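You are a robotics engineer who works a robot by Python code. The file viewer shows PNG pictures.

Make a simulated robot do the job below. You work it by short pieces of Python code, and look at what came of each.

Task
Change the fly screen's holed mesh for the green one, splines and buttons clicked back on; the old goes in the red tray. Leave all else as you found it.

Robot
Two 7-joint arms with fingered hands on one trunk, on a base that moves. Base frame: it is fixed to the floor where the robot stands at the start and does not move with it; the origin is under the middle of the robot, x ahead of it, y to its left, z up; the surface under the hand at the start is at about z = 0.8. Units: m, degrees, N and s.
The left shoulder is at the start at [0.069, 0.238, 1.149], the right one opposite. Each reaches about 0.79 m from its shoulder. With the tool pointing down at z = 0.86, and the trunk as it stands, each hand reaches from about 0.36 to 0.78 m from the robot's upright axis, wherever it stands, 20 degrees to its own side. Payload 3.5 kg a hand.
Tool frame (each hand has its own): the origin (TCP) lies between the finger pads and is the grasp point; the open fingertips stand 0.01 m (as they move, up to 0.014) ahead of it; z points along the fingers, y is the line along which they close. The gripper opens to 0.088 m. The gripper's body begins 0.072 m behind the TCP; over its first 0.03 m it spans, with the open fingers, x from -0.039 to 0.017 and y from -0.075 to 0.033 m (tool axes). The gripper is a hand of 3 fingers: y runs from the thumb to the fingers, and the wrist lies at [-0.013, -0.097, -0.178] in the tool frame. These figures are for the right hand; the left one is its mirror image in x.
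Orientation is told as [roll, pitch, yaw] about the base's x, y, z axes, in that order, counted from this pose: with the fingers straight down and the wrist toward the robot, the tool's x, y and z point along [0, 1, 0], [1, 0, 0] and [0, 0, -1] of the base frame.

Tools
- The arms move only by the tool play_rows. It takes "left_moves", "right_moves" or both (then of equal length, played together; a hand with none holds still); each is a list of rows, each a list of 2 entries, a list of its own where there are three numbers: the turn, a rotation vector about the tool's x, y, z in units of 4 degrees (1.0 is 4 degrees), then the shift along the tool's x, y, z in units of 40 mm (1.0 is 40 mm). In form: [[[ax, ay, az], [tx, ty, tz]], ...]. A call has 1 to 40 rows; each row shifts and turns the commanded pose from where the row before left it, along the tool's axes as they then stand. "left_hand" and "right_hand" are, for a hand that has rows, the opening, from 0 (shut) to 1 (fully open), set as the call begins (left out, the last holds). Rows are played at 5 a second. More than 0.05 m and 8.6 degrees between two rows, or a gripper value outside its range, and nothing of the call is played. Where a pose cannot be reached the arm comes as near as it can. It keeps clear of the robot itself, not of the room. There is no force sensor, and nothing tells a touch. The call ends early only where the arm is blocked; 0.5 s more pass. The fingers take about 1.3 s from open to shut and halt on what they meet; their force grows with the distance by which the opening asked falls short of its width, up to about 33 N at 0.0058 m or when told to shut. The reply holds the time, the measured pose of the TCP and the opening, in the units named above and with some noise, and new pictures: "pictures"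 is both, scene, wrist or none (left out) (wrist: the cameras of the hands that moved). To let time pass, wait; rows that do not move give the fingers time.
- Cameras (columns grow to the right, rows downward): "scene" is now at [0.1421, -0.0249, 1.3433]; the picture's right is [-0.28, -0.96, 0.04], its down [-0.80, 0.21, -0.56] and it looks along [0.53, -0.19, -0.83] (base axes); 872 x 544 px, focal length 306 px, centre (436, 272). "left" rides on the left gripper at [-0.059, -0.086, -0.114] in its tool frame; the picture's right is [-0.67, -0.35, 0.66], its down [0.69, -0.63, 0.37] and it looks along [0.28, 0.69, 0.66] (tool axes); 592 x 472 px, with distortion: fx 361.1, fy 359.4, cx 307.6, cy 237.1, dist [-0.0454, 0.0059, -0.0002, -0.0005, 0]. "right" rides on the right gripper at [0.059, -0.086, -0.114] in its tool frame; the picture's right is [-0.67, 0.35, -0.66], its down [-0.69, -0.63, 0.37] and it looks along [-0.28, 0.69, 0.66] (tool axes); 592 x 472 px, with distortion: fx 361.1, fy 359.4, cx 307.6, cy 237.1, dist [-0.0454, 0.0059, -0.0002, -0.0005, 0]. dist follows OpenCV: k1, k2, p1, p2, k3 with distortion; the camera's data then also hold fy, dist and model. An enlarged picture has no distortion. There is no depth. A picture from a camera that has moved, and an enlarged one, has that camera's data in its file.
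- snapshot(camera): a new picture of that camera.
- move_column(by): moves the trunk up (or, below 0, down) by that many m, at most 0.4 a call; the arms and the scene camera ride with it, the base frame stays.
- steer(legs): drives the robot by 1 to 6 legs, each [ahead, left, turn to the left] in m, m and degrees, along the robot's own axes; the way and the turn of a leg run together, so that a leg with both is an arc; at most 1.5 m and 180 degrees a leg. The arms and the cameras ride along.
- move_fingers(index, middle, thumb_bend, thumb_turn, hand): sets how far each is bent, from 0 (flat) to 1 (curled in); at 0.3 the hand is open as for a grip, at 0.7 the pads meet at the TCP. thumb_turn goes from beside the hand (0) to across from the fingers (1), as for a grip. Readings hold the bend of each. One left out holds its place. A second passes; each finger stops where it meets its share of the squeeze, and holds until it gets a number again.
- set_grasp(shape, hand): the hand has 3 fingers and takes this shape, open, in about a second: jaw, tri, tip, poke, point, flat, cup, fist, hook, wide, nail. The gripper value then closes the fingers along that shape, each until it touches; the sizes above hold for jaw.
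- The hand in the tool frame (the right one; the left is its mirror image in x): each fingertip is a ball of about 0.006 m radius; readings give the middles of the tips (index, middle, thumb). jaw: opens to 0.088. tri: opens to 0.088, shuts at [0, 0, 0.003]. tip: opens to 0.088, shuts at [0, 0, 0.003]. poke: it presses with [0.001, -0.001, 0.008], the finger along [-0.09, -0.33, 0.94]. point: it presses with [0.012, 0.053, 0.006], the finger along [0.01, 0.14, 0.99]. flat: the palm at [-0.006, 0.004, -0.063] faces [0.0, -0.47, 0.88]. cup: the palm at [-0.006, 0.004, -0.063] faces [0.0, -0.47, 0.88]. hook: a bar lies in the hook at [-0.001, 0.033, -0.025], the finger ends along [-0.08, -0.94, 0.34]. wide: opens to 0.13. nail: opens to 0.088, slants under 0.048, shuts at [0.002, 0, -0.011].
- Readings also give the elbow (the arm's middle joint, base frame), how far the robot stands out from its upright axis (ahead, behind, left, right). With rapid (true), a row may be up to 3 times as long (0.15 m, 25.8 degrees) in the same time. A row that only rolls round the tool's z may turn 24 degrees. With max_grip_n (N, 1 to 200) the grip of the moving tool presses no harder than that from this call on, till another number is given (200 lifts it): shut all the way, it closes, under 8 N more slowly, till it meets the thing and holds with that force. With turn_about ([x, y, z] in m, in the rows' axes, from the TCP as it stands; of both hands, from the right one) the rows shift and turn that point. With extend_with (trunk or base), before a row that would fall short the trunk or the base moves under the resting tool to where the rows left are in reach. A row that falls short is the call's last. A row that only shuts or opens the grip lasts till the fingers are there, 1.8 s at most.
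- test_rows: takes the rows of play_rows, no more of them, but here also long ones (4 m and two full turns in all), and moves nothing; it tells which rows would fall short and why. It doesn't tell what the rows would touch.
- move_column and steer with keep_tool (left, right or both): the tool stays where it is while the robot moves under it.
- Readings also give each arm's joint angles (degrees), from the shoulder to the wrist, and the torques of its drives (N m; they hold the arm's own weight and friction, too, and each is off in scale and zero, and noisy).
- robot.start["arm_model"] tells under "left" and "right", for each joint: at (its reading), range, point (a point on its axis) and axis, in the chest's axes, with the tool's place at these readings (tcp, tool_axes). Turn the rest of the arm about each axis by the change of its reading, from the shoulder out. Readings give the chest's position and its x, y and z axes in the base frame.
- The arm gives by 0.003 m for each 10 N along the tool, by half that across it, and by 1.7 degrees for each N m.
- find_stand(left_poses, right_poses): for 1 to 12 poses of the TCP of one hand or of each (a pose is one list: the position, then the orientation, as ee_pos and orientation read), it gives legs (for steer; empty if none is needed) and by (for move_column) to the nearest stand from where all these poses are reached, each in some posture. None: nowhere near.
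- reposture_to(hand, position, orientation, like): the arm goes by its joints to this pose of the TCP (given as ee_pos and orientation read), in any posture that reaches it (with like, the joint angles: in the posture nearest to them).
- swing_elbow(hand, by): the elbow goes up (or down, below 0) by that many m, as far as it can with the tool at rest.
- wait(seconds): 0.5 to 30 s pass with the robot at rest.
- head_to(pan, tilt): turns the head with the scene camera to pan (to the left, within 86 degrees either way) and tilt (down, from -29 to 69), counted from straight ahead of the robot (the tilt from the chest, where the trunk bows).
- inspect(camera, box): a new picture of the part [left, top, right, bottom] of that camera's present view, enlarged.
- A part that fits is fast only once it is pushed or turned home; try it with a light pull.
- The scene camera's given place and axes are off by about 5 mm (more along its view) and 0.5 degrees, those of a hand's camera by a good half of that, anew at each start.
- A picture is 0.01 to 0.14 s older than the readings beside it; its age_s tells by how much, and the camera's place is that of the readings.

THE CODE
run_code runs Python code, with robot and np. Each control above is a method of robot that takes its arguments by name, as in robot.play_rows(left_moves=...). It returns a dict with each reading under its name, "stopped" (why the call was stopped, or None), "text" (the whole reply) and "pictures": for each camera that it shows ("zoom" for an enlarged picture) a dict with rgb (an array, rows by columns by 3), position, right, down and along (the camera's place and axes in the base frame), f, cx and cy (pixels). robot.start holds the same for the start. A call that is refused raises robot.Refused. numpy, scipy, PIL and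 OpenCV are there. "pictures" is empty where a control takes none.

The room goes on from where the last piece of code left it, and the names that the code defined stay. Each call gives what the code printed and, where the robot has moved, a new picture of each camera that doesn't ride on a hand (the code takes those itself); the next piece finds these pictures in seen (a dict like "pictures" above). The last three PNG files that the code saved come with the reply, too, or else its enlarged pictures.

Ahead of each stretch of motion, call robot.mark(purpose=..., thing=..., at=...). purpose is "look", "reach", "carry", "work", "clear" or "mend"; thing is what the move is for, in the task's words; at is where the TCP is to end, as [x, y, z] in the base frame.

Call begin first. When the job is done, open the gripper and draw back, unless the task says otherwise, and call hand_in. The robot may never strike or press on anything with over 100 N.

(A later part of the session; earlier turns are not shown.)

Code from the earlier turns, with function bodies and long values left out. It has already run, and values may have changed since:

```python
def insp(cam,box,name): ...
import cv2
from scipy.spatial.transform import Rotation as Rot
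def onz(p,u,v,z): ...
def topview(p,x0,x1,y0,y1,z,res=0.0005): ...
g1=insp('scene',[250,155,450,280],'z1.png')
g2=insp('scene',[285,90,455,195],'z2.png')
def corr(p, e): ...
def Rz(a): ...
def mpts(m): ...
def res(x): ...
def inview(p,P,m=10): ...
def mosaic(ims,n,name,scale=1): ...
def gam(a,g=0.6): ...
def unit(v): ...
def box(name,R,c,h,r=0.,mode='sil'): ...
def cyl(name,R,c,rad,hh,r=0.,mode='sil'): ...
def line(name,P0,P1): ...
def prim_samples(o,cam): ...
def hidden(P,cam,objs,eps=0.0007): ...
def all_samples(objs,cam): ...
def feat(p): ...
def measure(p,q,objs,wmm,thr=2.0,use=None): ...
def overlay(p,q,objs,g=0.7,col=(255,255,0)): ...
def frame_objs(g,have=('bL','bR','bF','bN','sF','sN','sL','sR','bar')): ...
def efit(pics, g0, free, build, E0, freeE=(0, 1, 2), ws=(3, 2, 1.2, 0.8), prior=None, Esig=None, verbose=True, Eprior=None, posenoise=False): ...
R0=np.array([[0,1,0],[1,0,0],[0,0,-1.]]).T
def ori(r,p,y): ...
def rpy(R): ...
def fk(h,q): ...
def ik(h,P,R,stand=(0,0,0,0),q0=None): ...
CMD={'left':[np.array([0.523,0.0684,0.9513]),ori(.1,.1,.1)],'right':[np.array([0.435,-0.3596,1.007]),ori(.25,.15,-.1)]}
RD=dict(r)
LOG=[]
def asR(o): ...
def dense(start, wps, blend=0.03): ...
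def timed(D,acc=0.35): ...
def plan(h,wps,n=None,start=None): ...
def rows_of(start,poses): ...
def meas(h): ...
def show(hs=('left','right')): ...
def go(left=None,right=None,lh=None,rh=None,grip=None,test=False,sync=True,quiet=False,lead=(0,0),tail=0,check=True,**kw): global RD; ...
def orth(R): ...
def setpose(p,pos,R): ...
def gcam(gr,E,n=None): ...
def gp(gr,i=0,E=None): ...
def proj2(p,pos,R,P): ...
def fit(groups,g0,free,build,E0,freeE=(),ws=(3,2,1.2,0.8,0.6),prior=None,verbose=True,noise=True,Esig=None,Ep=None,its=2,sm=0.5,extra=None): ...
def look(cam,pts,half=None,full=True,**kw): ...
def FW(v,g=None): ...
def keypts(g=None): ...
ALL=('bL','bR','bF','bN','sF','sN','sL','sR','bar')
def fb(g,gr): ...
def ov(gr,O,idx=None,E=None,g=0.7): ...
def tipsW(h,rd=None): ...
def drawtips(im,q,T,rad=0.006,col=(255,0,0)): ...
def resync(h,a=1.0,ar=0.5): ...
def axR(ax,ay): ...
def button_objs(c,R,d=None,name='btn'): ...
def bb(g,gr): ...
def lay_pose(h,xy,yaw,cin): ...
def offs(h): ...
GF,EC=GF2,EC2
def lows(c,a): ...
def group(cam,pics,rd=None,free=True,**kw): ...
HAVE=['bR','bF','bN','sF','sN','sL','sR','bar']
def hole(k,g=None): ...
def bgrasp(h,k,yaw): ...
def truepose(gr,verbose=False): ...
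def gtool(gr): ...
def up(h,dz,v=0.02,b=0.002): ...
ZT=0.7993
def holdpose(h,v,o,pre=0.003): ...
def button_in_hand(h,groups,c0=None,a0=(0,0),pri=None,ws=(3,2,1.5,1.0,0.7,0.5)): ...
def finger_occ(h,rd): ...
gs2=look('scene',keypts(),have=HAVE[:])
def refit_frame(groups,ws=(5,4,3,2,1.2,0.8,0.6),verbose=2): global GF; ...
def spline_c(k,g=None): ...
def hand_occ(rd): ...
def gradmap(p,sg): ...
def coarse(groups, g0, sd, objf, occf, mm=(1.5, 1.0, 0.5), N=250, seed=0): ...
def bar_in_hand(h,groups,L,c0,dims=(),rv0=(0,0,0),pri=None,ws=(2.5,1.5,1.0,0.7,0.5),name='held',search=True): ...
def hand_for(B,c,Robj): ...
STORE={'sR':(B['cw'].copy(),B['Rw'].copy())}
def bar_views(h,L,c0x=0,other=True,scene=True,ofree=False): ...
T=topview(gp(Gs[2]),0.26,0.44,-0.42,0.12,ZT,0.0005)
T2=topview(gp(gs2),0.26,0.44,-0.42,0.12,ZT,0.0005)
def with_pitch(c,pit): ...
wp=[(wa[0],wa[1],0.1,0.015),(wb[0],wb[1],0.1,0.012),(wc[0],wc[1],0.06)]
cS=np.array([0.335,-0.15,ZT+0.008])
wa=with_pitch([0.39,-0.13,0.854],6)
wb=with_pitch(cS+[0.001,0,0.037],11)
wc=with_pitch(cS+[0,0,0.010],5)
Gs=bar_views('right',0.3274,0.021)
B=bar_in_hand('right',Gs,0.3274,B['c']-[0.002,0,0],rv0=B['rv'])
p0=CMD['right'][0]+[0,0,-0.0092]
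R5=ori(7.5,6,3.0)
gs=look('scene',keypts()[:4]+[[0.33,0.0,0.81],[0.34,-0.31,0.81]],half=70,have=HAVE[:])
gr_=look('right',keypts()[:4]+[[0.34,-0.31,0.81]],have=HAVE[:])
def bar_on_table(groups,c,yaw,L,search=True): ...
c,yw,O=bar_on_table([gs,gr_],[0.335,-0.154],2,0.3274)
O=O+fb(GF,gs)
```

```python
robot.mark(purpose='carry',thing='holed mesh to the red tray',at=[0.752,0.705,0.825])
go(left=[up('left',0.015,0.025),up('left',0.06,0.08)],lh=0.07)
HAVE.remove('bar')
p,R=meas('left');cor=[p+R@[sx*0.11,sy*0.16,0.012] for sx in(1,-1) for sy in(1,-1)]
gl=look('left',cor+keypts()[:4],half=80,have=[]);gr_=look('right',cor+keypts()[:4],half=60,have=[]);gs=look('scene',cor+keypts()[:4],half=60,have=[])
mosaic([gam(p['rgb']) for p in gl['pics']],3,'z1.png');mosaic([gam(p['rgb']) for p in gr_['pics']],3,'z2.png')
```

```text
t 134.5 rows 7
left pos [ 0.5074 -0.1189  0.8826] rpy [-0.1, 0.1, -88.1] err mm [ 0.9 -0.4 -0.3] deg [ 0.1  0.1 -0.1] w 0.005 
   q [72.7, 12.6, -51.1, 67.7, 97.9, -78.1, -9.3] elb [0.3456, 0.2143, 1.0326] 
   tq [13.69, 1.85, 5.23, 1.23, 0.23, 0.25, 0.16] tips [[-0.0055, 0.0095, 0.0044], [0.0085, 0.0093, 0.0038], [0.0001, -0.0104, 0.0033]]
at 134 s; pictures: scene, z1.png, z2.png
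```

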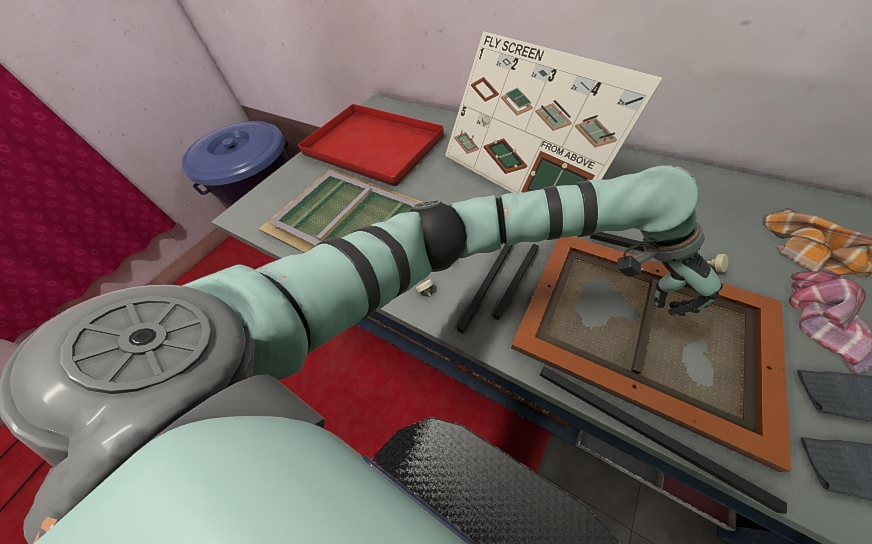

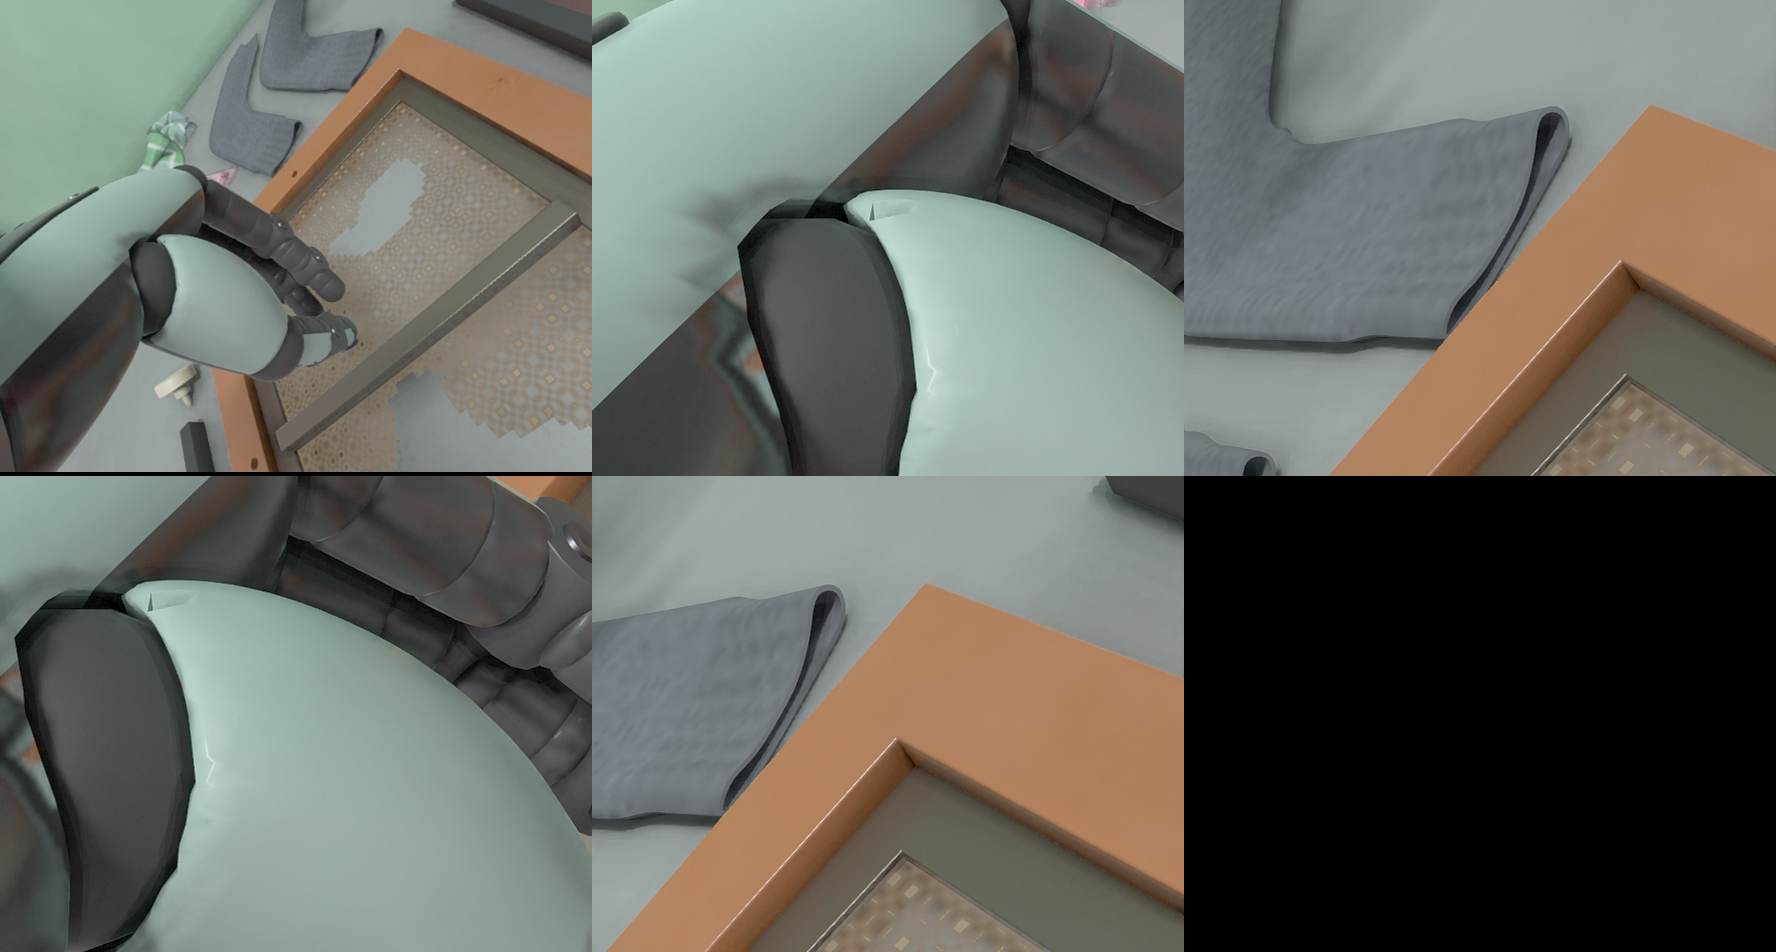

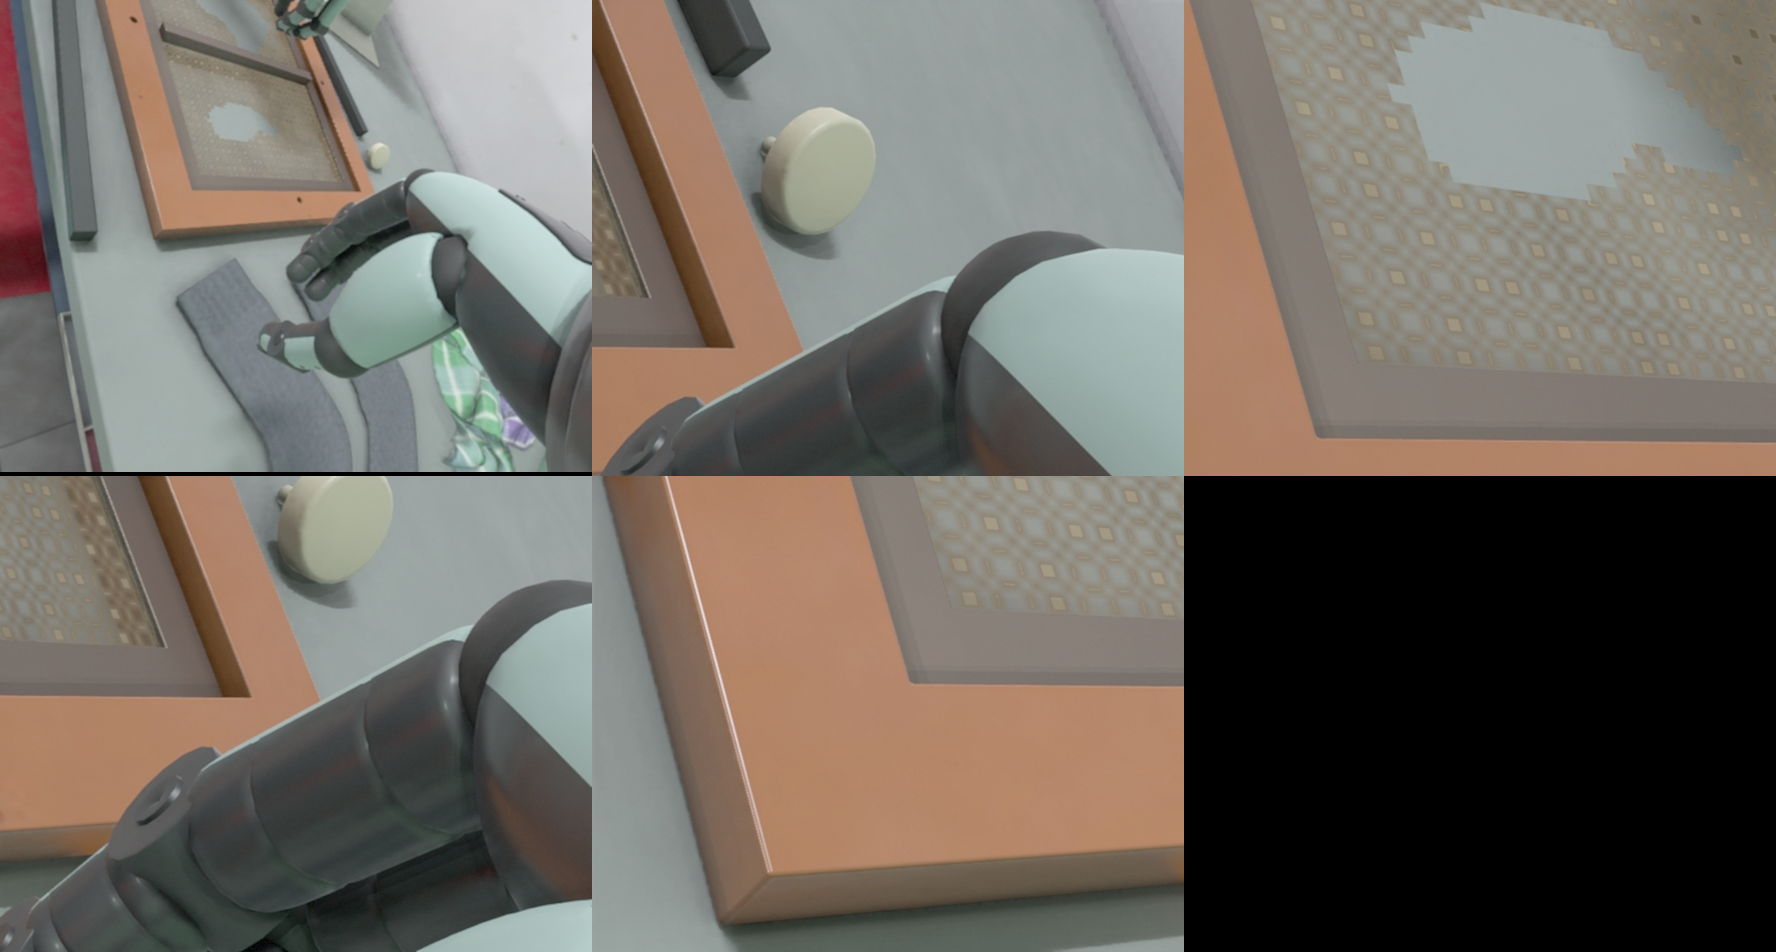

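```python
def rect(name,c,R,a,b,z):
    P=[c+R@[sx*a,sy*b,z] for sx,sy in((1,1),(1,-1),(-1,-1),(-1,1))];return [line(name,P[i],P[(i+1)%4]) for i in range(4)]
MD=dict(ma=0.1136,mb=0.1638,hw=0.017,mt=0.002,bl=0.097,bw=0.0112,bh=0.0109)
def mesh_objs(c,R,d=None,outer=True):
    # c: middle of the hem's top face
    d=d or MD;O=[box('mbar',R,c+R@[0,0,d['bh']/2],[d['bl'],d['bw']/2,d['bh']/2],0.0007)]+rect('mi',c,R,d['ma']-d['hw'],d['mb']-d['hw'],0)
    if outer: o=box('mo',R,c+R@[0,0,-d['mt']/2],[d['ma'],d['mb'],d['mt']/2],0.);o['noocc']=True;O.append(o)
    return O
_frame_objs=frame_objs
def frame_objs(g,have=ALL):
    O=_frame_objs(g,have)
    if 'ra' in g: O+=rect('rec',FW([0,0,0],g),Rz(g['yaw']),g['ra'],g['rb'],0)
    return O
GF['ra']=0.1150;GF['rb']=0.1652
def fb(g,gr): return frame_objs(g,gr.get('have',ALL))
def b3(g,gr):
    c=FW([g['mx'],g['my'],g['mz']],g);return frame_objs(g,[])+mesh_objs(c,Rz(g['yaw']+g['myaw']),g,False)+hand_occ(gr['rd'])
g0=dict(GF,**MD,mx=0,my=0,mz=-0.0065,myaw=0);old=dict(GF)
g,_=fit([gl,gr_,gs],g0,['cx','cy','yaw','ra','rb','mx','my','mz','myaw','hw','bl','bh','bw'],b3,EC,ws=(4,3,2,1.2,0.8,0.6),verbose=2)
O=b3(g,gl);print(old['cx'],old['cy'],old['yaw'])
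mosaic(ov(gl,O,[0,4])+ov(gr_,O,[0,3])+ov(gs,O,[6,8]),2,'z1.png')
```

```text
n [338, 616, 1119] med|e| [0.11, 0.19, 0.13]
cx=0.5079(0.0004) cy=-0.1168(0.0004) yaw=0.0464(0.0010) ra=0.1143(0.0001) rb=0.1645(0.0001) mx=-0.0000(0.0001) my=0.0006(0.0001) mz=-0.0079(0.0001) myaw=-0.0033(0.0006) hw=0.0167(0.0001) bl=0.0975(0.0002) bh=0.0119(0.0002) bw=0.0126(0.0002)
left [ 1.07 -0.32 -0.45] [-0.05 -0.02  0.02]
right [-0.55 -0.65  0.88] [0.12 0.01 0.09]
scene [-0.26  0.49  0.05] [0.04 0.03 0.02]
0.5089141063688756 -0.11727594155879162 0.04706538521047843
at 134 s; pictures: z1.png
```

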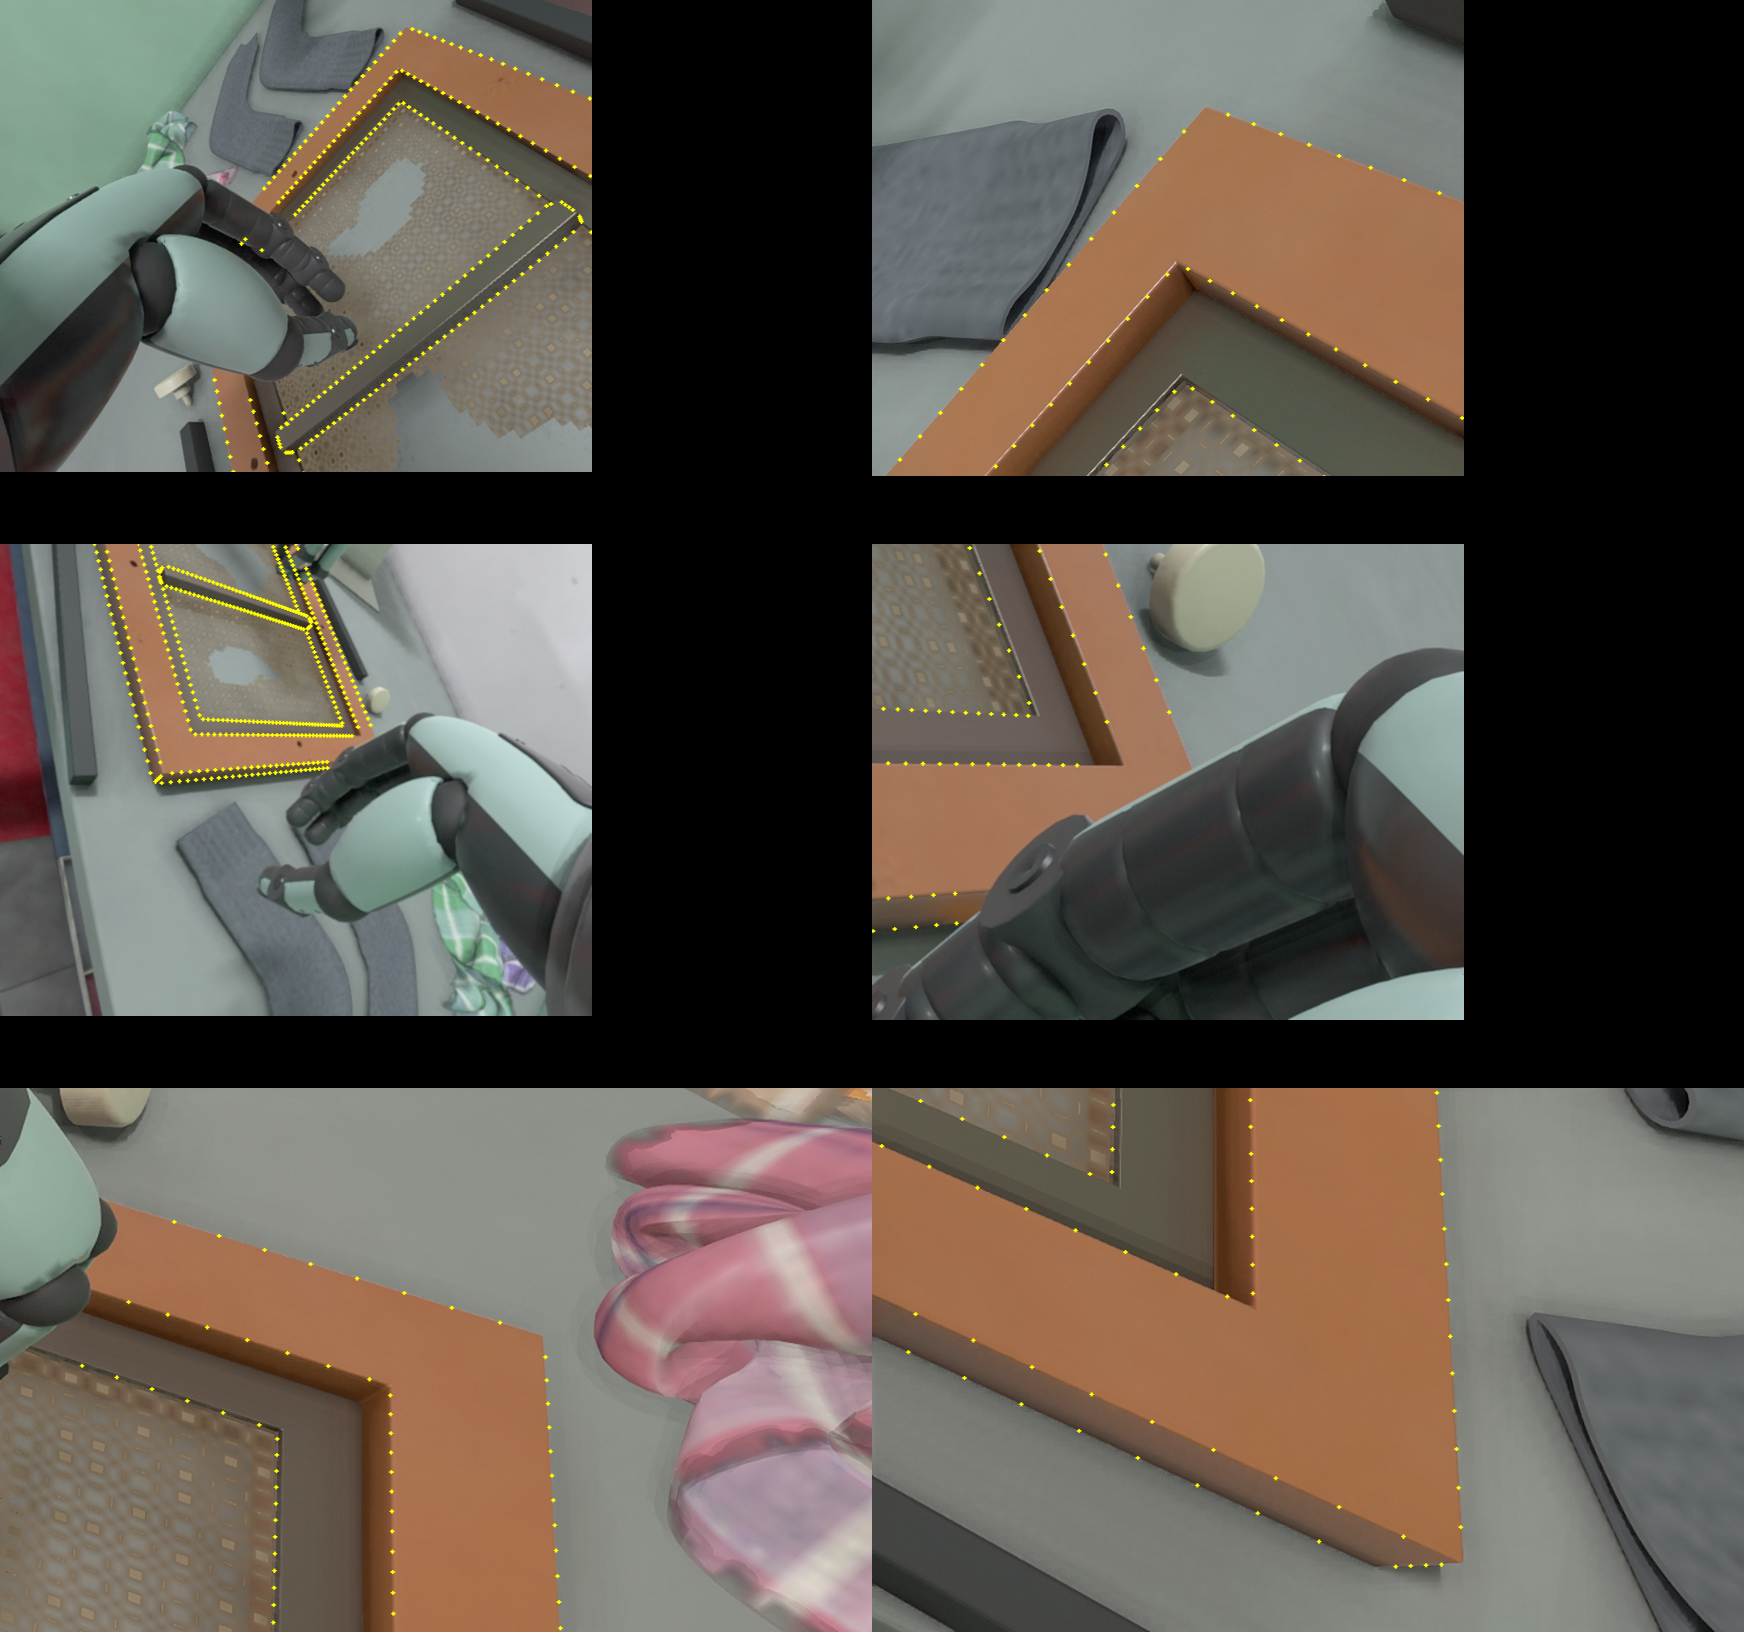

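```python
for k in('cx','cy','yaw','ra','rb'): GF[k]=g[k]
MD.update(hw=0.0167,bl=0.0975,bw=0.012,bh=0.0112)
def tcp_for(P,R,t=(0,0,0.003)): return np.array(P)-R@np.array(t)
yw=np.degrees(GF['yaw']+g['myaw']);RB=ori(0,-4,-90+yw);dL=gtool(gl)[0]-CMD['left'][0];print(dL)
tgB=tcp_for(FW([0,0.0006,0.0021]),RB,(0.001,-0.0005,0.003))-0.7*dL
robot.mark(purpose='mend',thing='holed mesh: grip its bar anew after it slipped',at=tgB.tolist())
go(left=[(tgB+[0,0,0.018],RB,0.07,0.005),(tgB,RB,0.04)],lh=0.3)
gl=look('left',[tgB]+keypts()[:4],half=80,have=[])
def b4(g_,gr): return frame_objs(GF,[])+mesh_objs(FW([0,0.0006,-0.0072]),Rz(GF['yaw']-0.003),None,False)+hand_occ(gr['rd'])
fit([gl],GF,[],b4,EC,ws=(3,2,1.2,0.8,0.6));tp=gtool(gl);print('left true-cmd',np.round((tp[0]-CMD['left'][0])*1000,1),'bar top in tool',tp[1].T@(FW([0,0.0006,0.004])-tp[0]))
ims=ov(gl,b4(0,gl),[0,1]);drawtips(ims[1],gp(gl,1),tipsW('left'));mosaic(ims,2,'z1.png')
```

```text
[ 0.0016 -0.0008 -0.0005]
t 136.7 rows 6
left pos [ 0.5069 -0.117   0.8256] rpy [0.1, -4.2, -87.6] err mm [ 1.1 -1.   1.5] deg [-0.2 -0.1 -0.1] w 0.024 
   q [65.1, 10.9, -50.3, 64.6, 93.5, -69.8, -19.7] elb [0.3289, 0.2196, 0.9923] 
   tq [12.98, 1.59, 5.14, 1.2, 0.26, 0.22, 0.14] tips [[-0.0049, 0.0197, 0.004], [0.0094, 0.0193, 0.0032], [0.0, -0.0205, 0.0031]]
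n [208] med|e| [0.23]

left true-cmd [ 1.1 -1.5 -0.2] bar top in tool [ 0.0011 -0.0014  0.0012]
at 137 s; pictures: scene, z1.png
```

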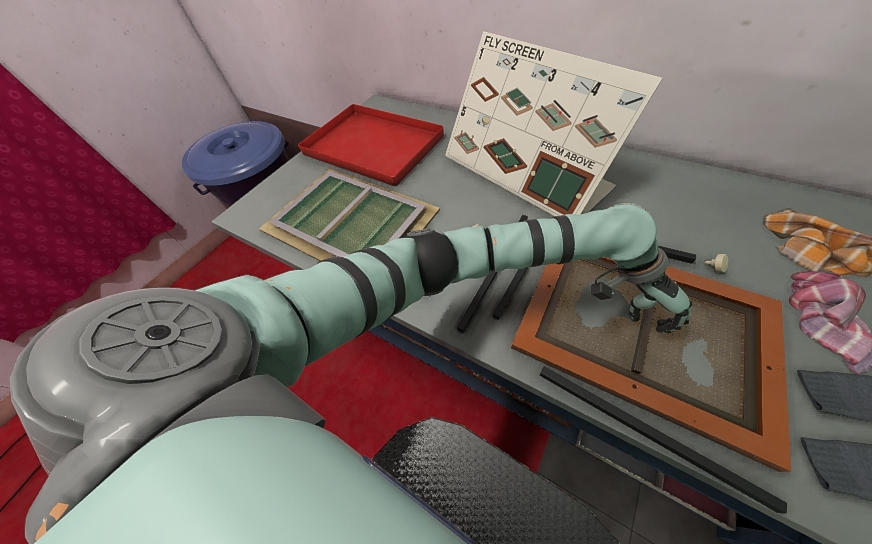

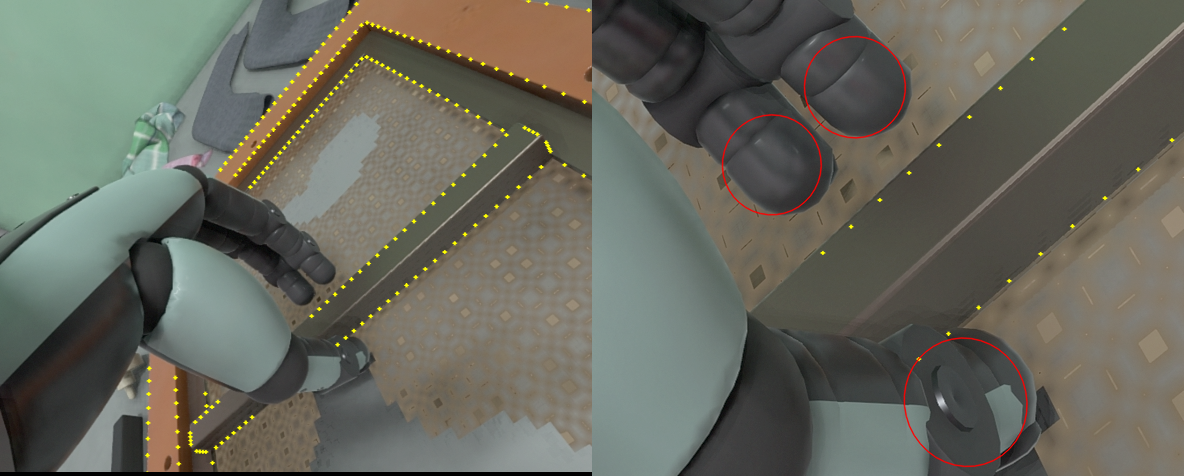

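```python
go(left=[(CMD['left'][0]+[0,0.0008,-0.0003],RB,0.005)],lh=0.04,tail=4)
robot.mark(purpose='carry',thing='holed mesh to the red tray',at=[0.752,0.705,0.825])
go(left=[up('left',0.014,0.015)])
gl=look('left',[tgB]+keypts()[:4],half=80,have=[]);gr_=look('right',[tgB]+keypts()[:4],half=70,have=[])
mosaic(ov(gl,b4(0,gl),[0,1])+ov(gr_,b4(0,gl),[0,1]),2,'z1.png')
```

```text
t 139.0 rows 5
left pos [ 0.5062 -0.1152  0.8241] rpy [0.0, -4.3, -87.6] err mm [ 0.4 -0.   0.3] deg [-0.3 -0.  -0.1] w 0.0079 
   q [64.8, 11.1, -50.3, 65.0, 93.5, -69.8, -19.6] elb [0.3292, 0.2163, 0.9938] 
   tq [14.65, 1.22, 5.26, 1.36, 0.28, 0.29, 0.24] tips [[-0.0054, 0.0093, 0.0042], [0.0092, 0.0102, 0.0025], [0.0002, -0.0089, 0.0014]]
t 140.6 rows 6
left pos [ 0.5059 -0.1149  0.8382] rpy [0.0, -4.1, -87.5] err mm [0.1 0.3 0.4] deg [-0.1 -0.   0. ] w 0.0078 
   q [65.9, 12.1, -50.1, 66.9, 94.2, -71.2, -17.2] elb [0.3353, 0.22, 1.0007] 
   tq [15.18, 1.22, 5.73, 1.62, 0.34, 0.39, 0.21] tips [[-0.0036, 0.0086, 0.0028], [0.0076, 0.0102, 0.0035], [0.0002, -0.0089, 0.0014]]
at 141 s; pictures: scene, z1.png
```

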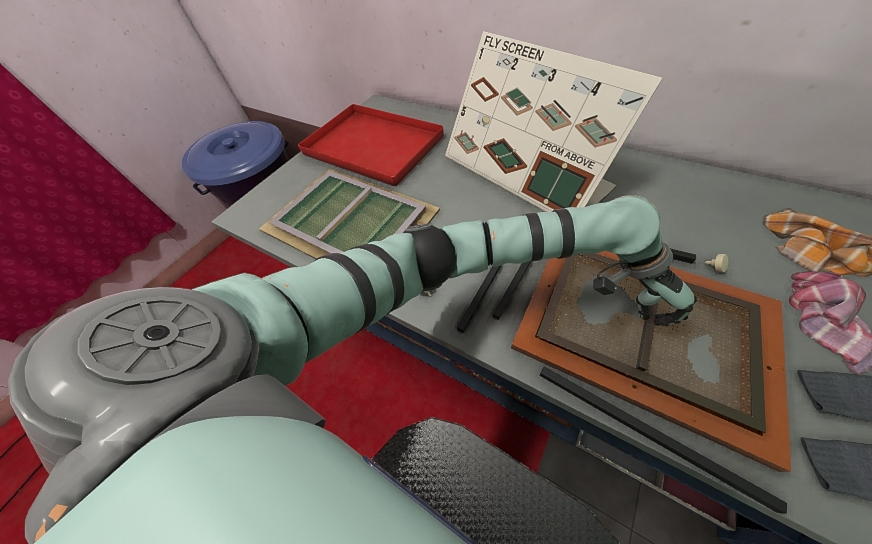

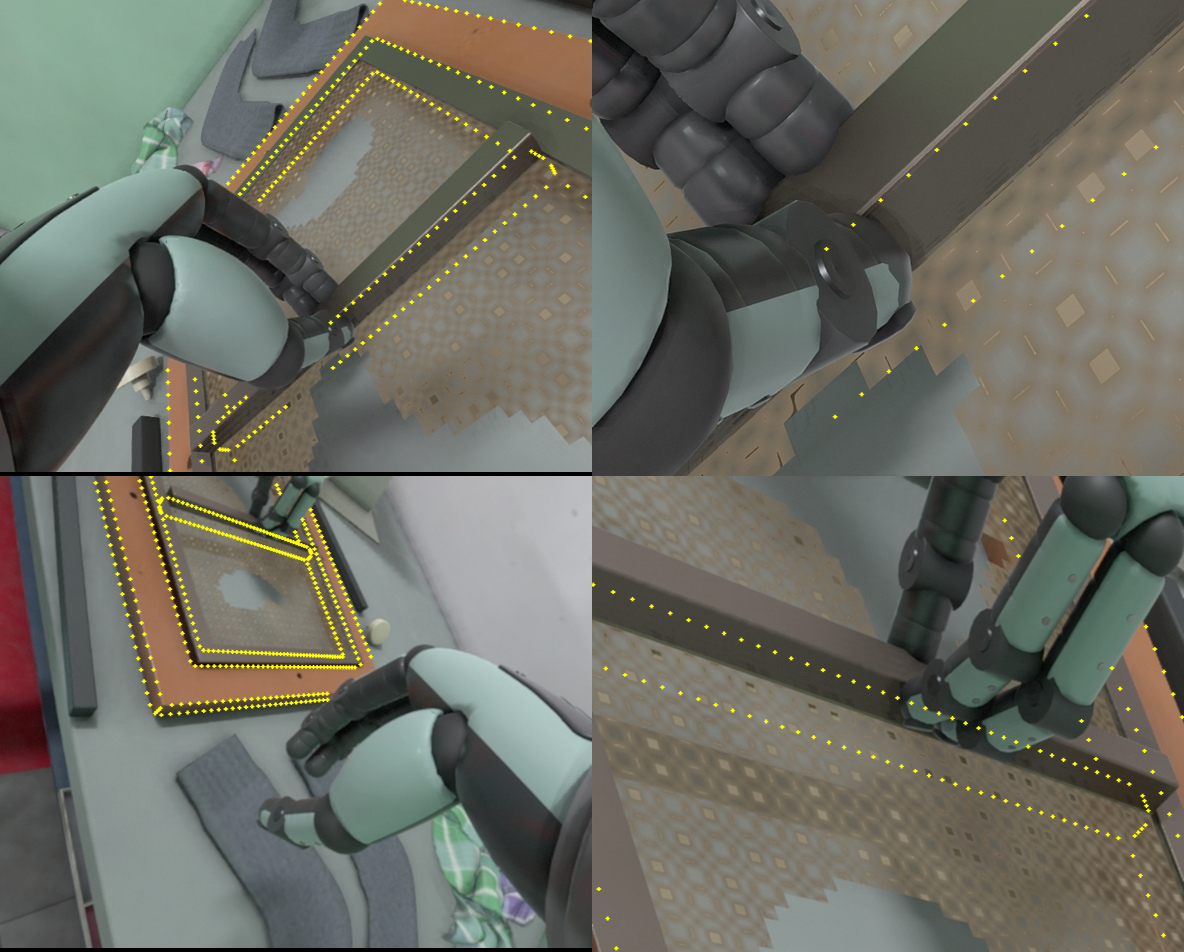

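```python
gs=look('scene',[[0.75,0.705,0.82],[0.47,0.575,0.82]],half=110,have=[])
q=gp(gs,1);mosaic([gam(p['rgb'],0.8) for p in gs['pics'][1:]],2,'z1.png')
zl=insp('scene',[200,220,480,420],'z2.png')
c2=corr(g2,EC[0]);c1=corr(g1,EC[0])
# tray: rim corners over bottom corners
for nm,top,bot in(('NL',(68,283),(95,337)),('NR',(560,447),(572,499)),('FR',(813,185),(816,245))):
    b=onz(c2,*bot,ZT);print(nm,b,[onz(c2,*top,z) for z in(0.83,0.84)])
print('FL',[onz(c2,350,72,z) for z in(0.83,0.84)])
print('mesh',[onz(c1,u,v,0.818) for u,v in((85,292),(346,69),(765,219))])
def stand_leg(cur,goal):
    th=np.radians(goal[2]-cur[2]);d=Rz(-np.radians(cur[2]))[:2,:2]@(np.array(goal[:2])-cur[:2])
    V=np.eye(2) if abs(th)<1e-6 else np.array([[np.sin(th),-(1-np.cos(th))],[1-np.cos(th),np.sin(th)]])/th
    return [*np.linalg.solve(V,d).round(4).tolist(),round(goal[2]-cur[2],2)]
for st in [(0.06,0.545,-25,0),(0.07,0.52,-22,0),(0.05,0.53,-30,0)]:
    print(st,stand_leg(np.array(RD['robot x, y, heading']),st))
    for k,P in dict(tray=(0.752,0.705,0.822),trayh=(0.752,0.705,0.89),green=(0.475,0.575,0.83),greenh=(0.475,0.575,0.90)).items():
        q,e,el=ik('left',P,ori(0,-4,-89),st,q0=np.array(RD['left_joint angles']));print('  ',k,np.round(q),round(e,1),np.round(el,2))
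```

```text
NL [0.6173 0.8879 0.7993] [array([0.6229, 0.8978, 0.83  ]), array([0.6133, 0.8812, 0.84  ])]
NR [0.6252 0.5264 0.7993] [array([0.6282, 0.5292, 0.83  ]), array([0.6186, 0.5197, 0.84  ])]
FR [0.8842 0.5283 0.7993] [array([0.8955, 0.5349, 0.83  ]), array([0.8806, 0.5253, 0.84  ])]
FL [array([0.8905, 0.9008, 0.83  ]), array([0.8758, 0.884 , 0.84  ])]
mesh [array([0.3529, 0.7269, 0.818 ]), array([0.5785, 0.7288, 0.818 ]), array([0.5833, 0.4012, 0.818 ])]
(0.06, 0.545, -25, 0) [-0.0633, 0.5492, np.float64(-24.7)]
   tray [  47.   46.    3.   42.  111. -106.  -51.] 0.0 [0.48 0.82 1.01]
   trayh [  47.   51.    0.   51.  119. -112.  -39.] 0.0 [0.48 0.84 1.03]
   green [ 12.  59. -20. 127.  90. -68.  -4.] 0.0 [0.37 0.94 0.98]
   greenh [ 15.  61. -11. 133. 100. -80.   7.] 0.0 [0.38 0.94 1.  ]
(0.07, 0.52, -22, 0) [-0.034, 0.527, np.float64(-21.7)]
   tray [  49.   45.    2.   40.  110. -108.  -53.] 0.0 [0.48 0.81 1.01]
   trayh [  49.   50.   -1.   50.  120. -114.  -40.] 0.0 [0.48 0.83 1.03]
   green [ 11.  60. -20. 128.  92. -68.  -7.] 0.0 [0.35 0.94 0.99]
   greenh [ 15.  61. -10. 133. 103. -81.   4.] 0.0 [0.37 0.94 1.  ]
(0.05, 0.53, -30, 0) [-0.0933, 0.5306, np.float64(-29.7)]
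   tray [  41.   50.   11.   42.  111. -109.  -52.] 0.0 [0.48 0.8  1.01]
   trayh [  40.   56.    7.   51.  121. -114.  -40.] 0.0 [0.48 0.82 1.03]
   green [ -1.  61.  -8. 128.  93. -67.  -9.] 0.0 [0.35 0.94 0.99]
   greenh [  2.  67.   1. 134. 103. -74.   1.] 0.0 [0.37 0.94 1.02]
at 141 s; pictures: z1.png, z2.png
```

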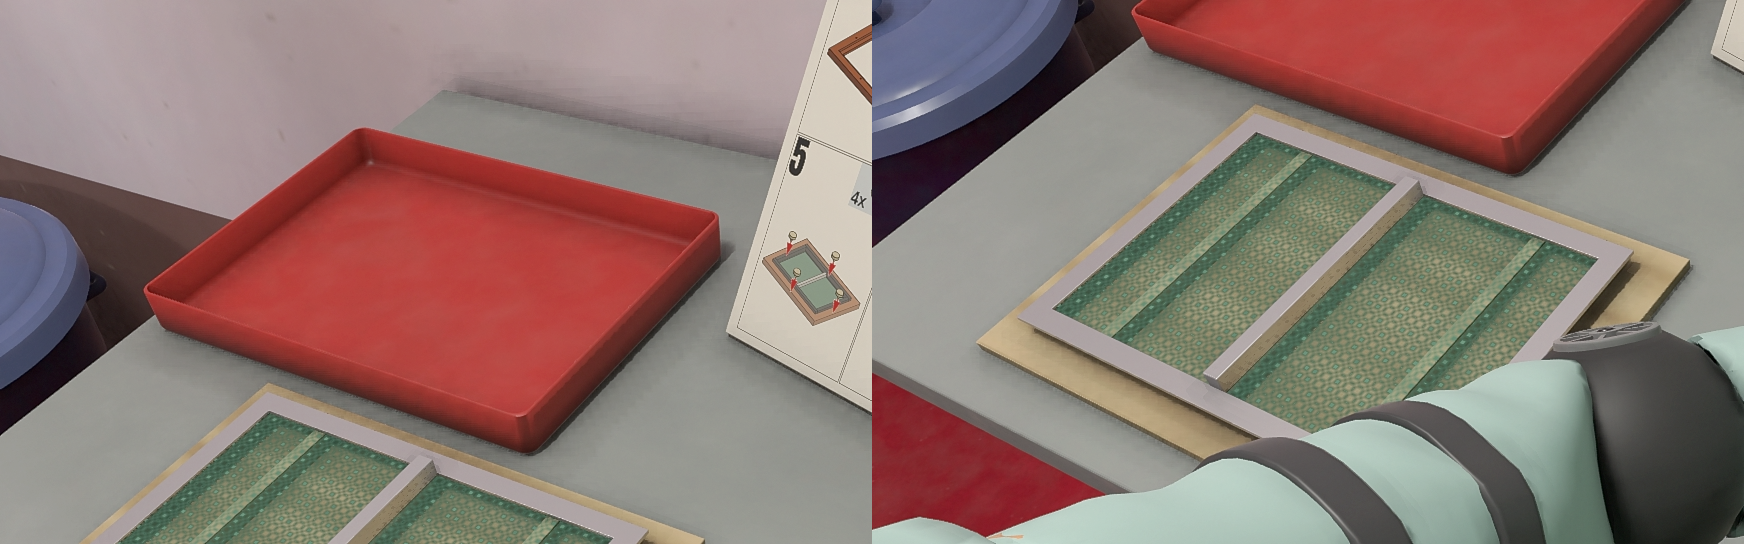

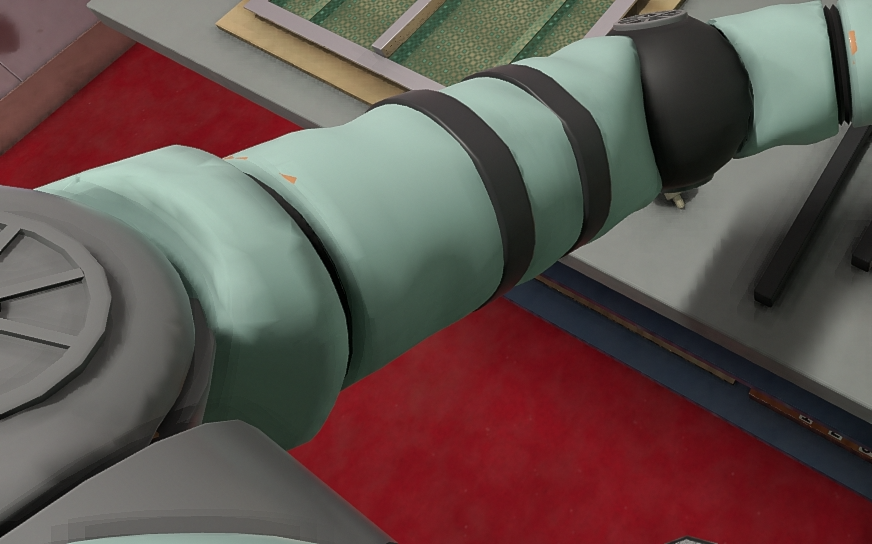

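```python
go(left=[up('left',0.062,0.1)])
def drive(goal):
    global RD
    cur=np.array(RD['robot x, y, heading']);leg=[float(v) for v in stand_leg(cur,goal)];before={h:meas(h) for h in CMD}
    RD=robot.steer(legs=[leg]);LOG.append(RD);new=np.array(RD['robot x, y, heading']);print('leg',leg,'->',new,RD['stopped'])
    Rd=Rz(np.radians(new[2]-cur[2]))
    for h in CMD:
        CMD[h][0]=Rd@(CMD[h][0]-[cur[0],cur[1],0])+[new[0],new[1],0];CMD[h][1]=Rd@CMD[h][1]
    show();print(RD['chest position'],RD['time'])
def mesh_in_hand(groups,c0=(0.001,0,0.0125),rv0=(0,0,0),dims=(),search=True,others=lambda gr:[],ws=(2.5,1.5,1.0,0.7,0.5)):
    gr0=groups[0];h=gr0['cam'];Fl=np.diag([1.,-1,-1])
    g0=dict(MD,x=c0[0],y=c0[1],z=c0[2],ax=rv0[0],ay=rv0[1],az=rv0[2])
    def pose(g): p,R=gtool(gr0);return p+R@[g['x'],g['y'],g['z']],R@Rot.from_rotvec([g['ax'],g['ay'],g['az']]).as_matrix()@Fl
    def ob(g): return mesh_objs(*pose(g),g)
    def oc(gr): return finger_occ(h,gr['rd'])+hand_occ(gr['rd'])
    def b2(g,gr): return others(gr)+ob(g)+oc(gr)
    if search: g0=coarse(groups,g0,dict(x=0.002,y=0.001,z=0.001,ax=0.03,ay=0.03,az=0.04),ob,oc,N=300)
    g,_=fit(groups,g0,['x','y','z','ax','ay','az']+list(dims),b2,EC,ws=ws,prior=dict(x=0.004,y=0.002,z=0.002,ax=0.1,ay=0.1,az=0.1))
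    c,Rb=pose(g);p,R=gtool(gr0);rv=[g['ax'],g['ay'],g['az']]
    print('centre',c,'rpy',np.round(Rot.from_matrix(Rb).as_euler('xyz',degrees=True),2),'in hand deg',np.round(np.degrees(rv),2),'true-cmd',np.round((p-CMD[h][0])*1000,1))
    return dict(c=np.array([g['x'],g['y'],g['z']]),R=Rot.from_rotvec(rv).as_matrix()@Fl,rv=rv,cw=c,Rw=Rb,g=g,O=b2(g,gr0),tool=(p,R))
def mesh_views(cams=('left','right','scene'),more=(),have=[]):
    p,R=meas('left');cor=[p+R@[sx*0.105,sy*0.155,0.012] for sx in(1,-1) for sy in(1,-1)]+[p+R@[sx*0.1,0,0.008] for sx in(1,-1)]
    return [look(c,cor+list(more),half=80 if c=='left' else 60,have=have) for c in cams]
Gs=mesh_views()
BM=mesh_in_hand(Gs,rv0=(-0.07,0,0),dims=('ma','mb','hw','mt'))
mosaic(ov(Gs[0],BM['O'],[0,2])+ov(Gs[1],BM['O'],[0])+ov(Gs[2],BM['O'],[0]),2,'z1.png')
```

```text
t 142.0 rows 5
left pos [ 0.5057 -0.1156  0.9025] rpy [0.1, -4.1, -87.5] err mm [-0.1 -0.4  2.7] deg [-0.1 -0.1  0. ] w 0.0078 
   q [71.0, 15.3, -49.0, 73.0, 98.3, -76.7, -8.6] elb [0.3486, 0.2319, 1.0293] 
   tq [14.71, 2.32, 6.16, 1.31, 0.32, 0.36, 0.17] tips [[-0.0036, 0.0086, 0.0028], [0.0076, 0.0102, 0.0035], [0.0002, -0.0089, 0.0014]]
n [263, 328, 599] med|e| [0.09, 0.16, 0.24]
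x=0.0020(0.0005) y=-0.0003(0.0005) z=0.0121(0.0005) ax=0.0828(0.0012) ay=-0.0069(0.0013) az=-0.0177(0.0010) ma=0.1134(0.0002) mb=0.1637(0.0002) hw=0.0166(0.0001) mt=0.0014(0.0002)
centre [ 0.5077 -0.1161  0.8887] rpy [0.61 0.37 3.5 ] in hand deg [ 4.74 -0.39 -1.01] true-cmd [-0.1 -0.5  1.1]
at 142 s; pictures: scene, z1.png
```

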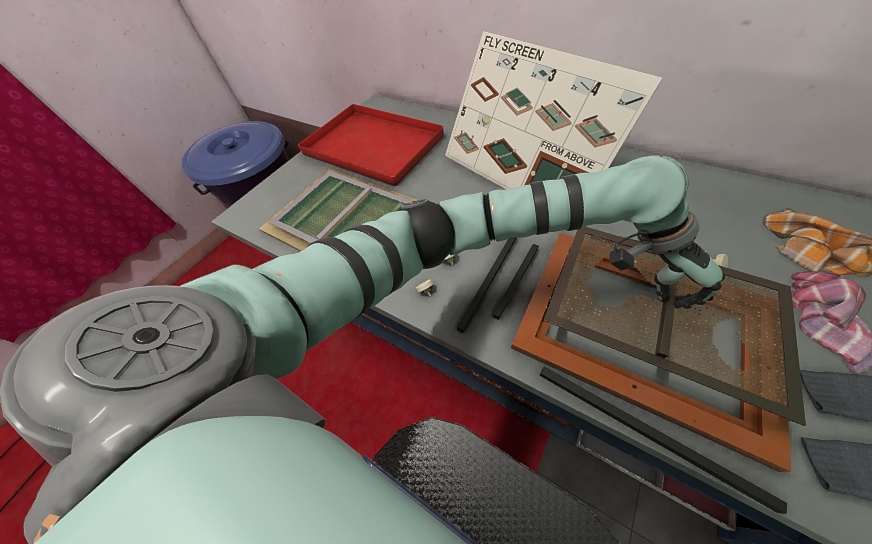

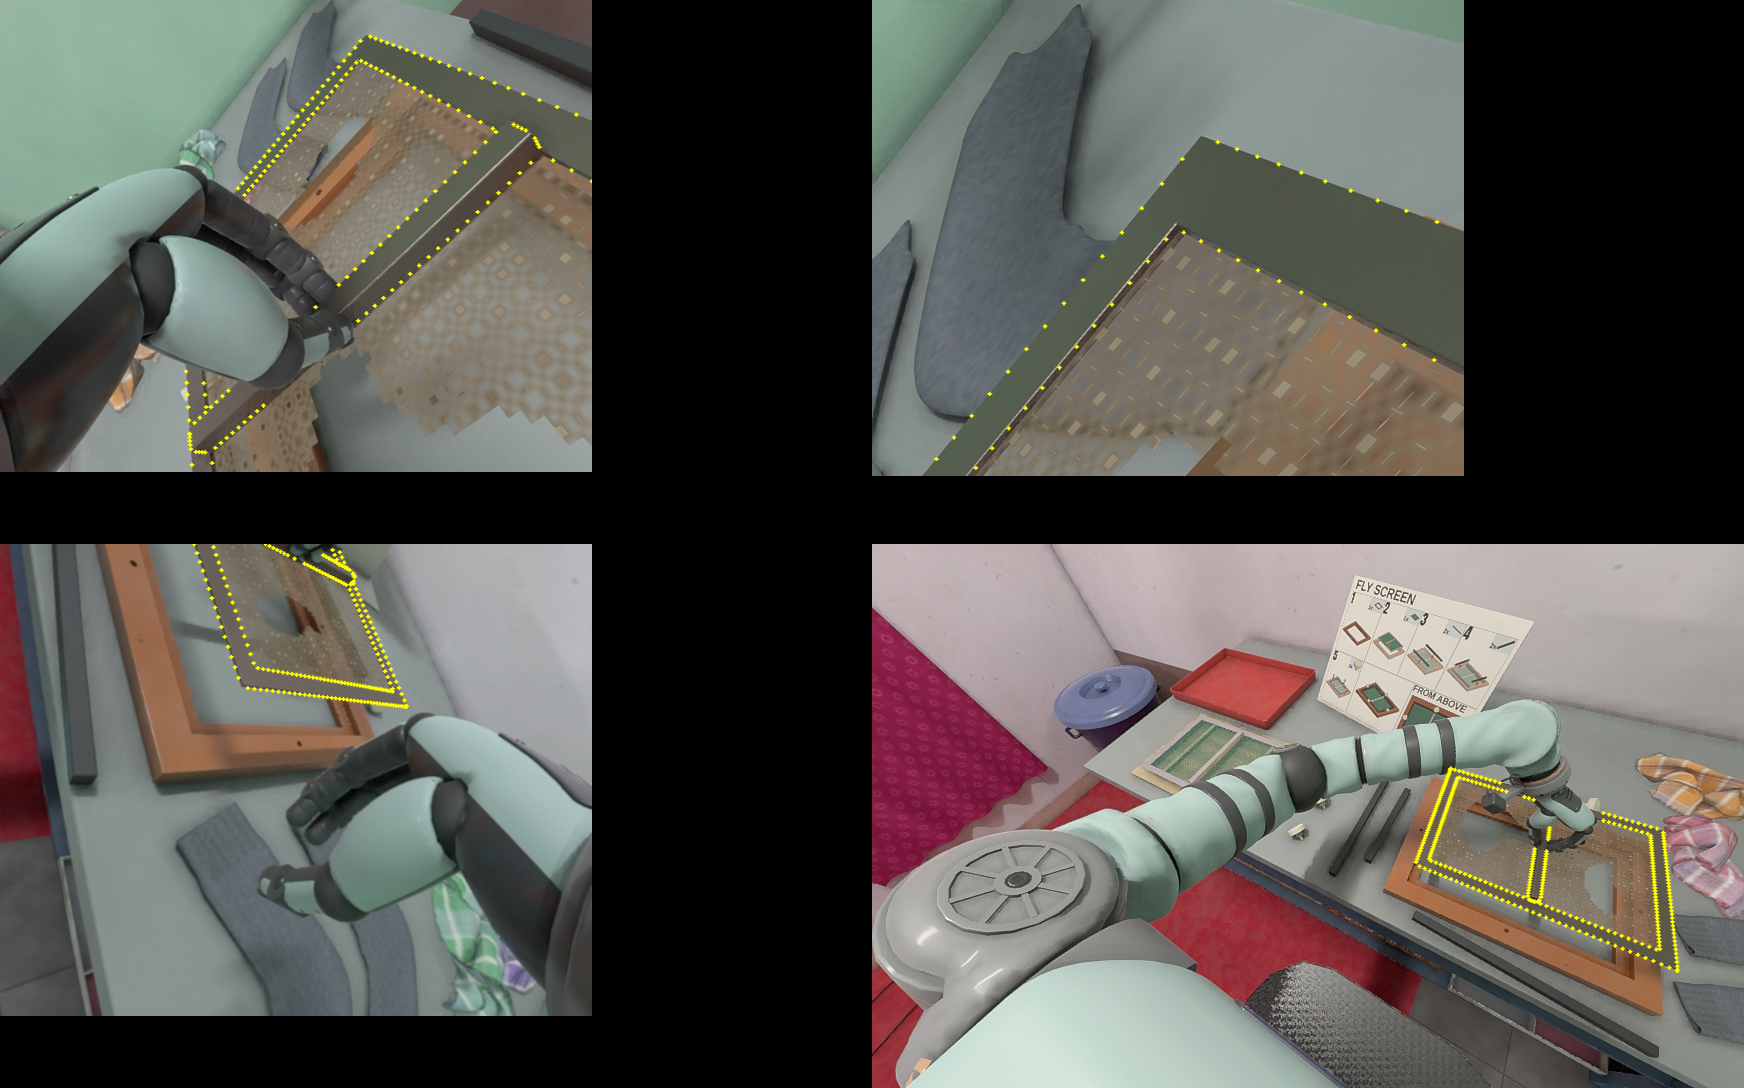

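```python
MD.update(ma=0.1134,mb=0.1637,hw=0.0166,mt=0.0016)
drive((0.06,0.545,-25))
Gs=mesh_views(('left','scene'),more=keypts()[:4])
BM=mesh_in_hand(Gs,BM['c'],BM['rv'])
gt=look('scene',[[0.62,0.885,0.82],[0.62,0.53,0.82],[0.88,0.53,0.82],[0.88,0.885,0.82],[0.47,0.575,0.82]],half=80,have=[])
mosaic(ov(Gs[0],BM['O'],[0])+ov(Gs[1],BM['O']+frame_objs(GF,[]),[0]),2,'z1.png')
```

```text
leg [-0.0633, 0.5492, -24.7] -> [  0.0539   0.5439 -24.7   ] None
left pos [0.4666 0.2273 0.9017] rpy [0.0, -4.0, -112.5] err mm [ 1.2 -4.   1.9] deg [-0.   0.  -0.6] w 0.0077 
   q [71.0, 15.1, -49.0, 72.7, 98.3, -76.7, -8.7] elb [0.4683, 0.6097, 1.0259] 
   tq [14.06, 3.12, 6.34, 1.61, 0.36, 0.41, 0.25] tips [[-0.0041, 0.0086, 0.0029], [0.0103, 0.0093, 0.0029], [-0.0005, -0.0098, 0.0012]]
right pos [0.2242 0.0263 0.9301] rpy [0.1, 0.0, 15.1] err mm [ 0.1 -1.7  0.1] deg [ 0.1  0.  -0.5] w 0.0235 
   q [31.5, 119.8, -53.8, 122.5, 147.3, -25.1, -47.9] elb [-0.0899, 0.0487, 1.2756] 
   tq [3.61, 11.53, 5.53, -1.65, 0.21, 0.12, -0.04] tips [[0.0053, 0.0171, 0.0026], [-0.0098, 0.0172, 0.0028], [0.0004, -0.0184, 0.0036]]
[0.0685, 0.5358, 1.1536] 145.3
n [336, 655] med|e| [0.13, 0.21]
x=0.0022(0.0005) y=-0.0008(0.0006) z=0.0122(0.0005) ax=0.0600(0.0014) ay=0.0100(0.0013) az=-0.0545(0.0013)
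centre [0.4687 0.2258 0.8888] rpy [ -0.58  -0.44 -19.29] in hand deg [ 3.44  0.58 -3.12] true-cmd [ 1.3 -4.6  1.2]
at 145 s; pictures: scene, z1.png
```

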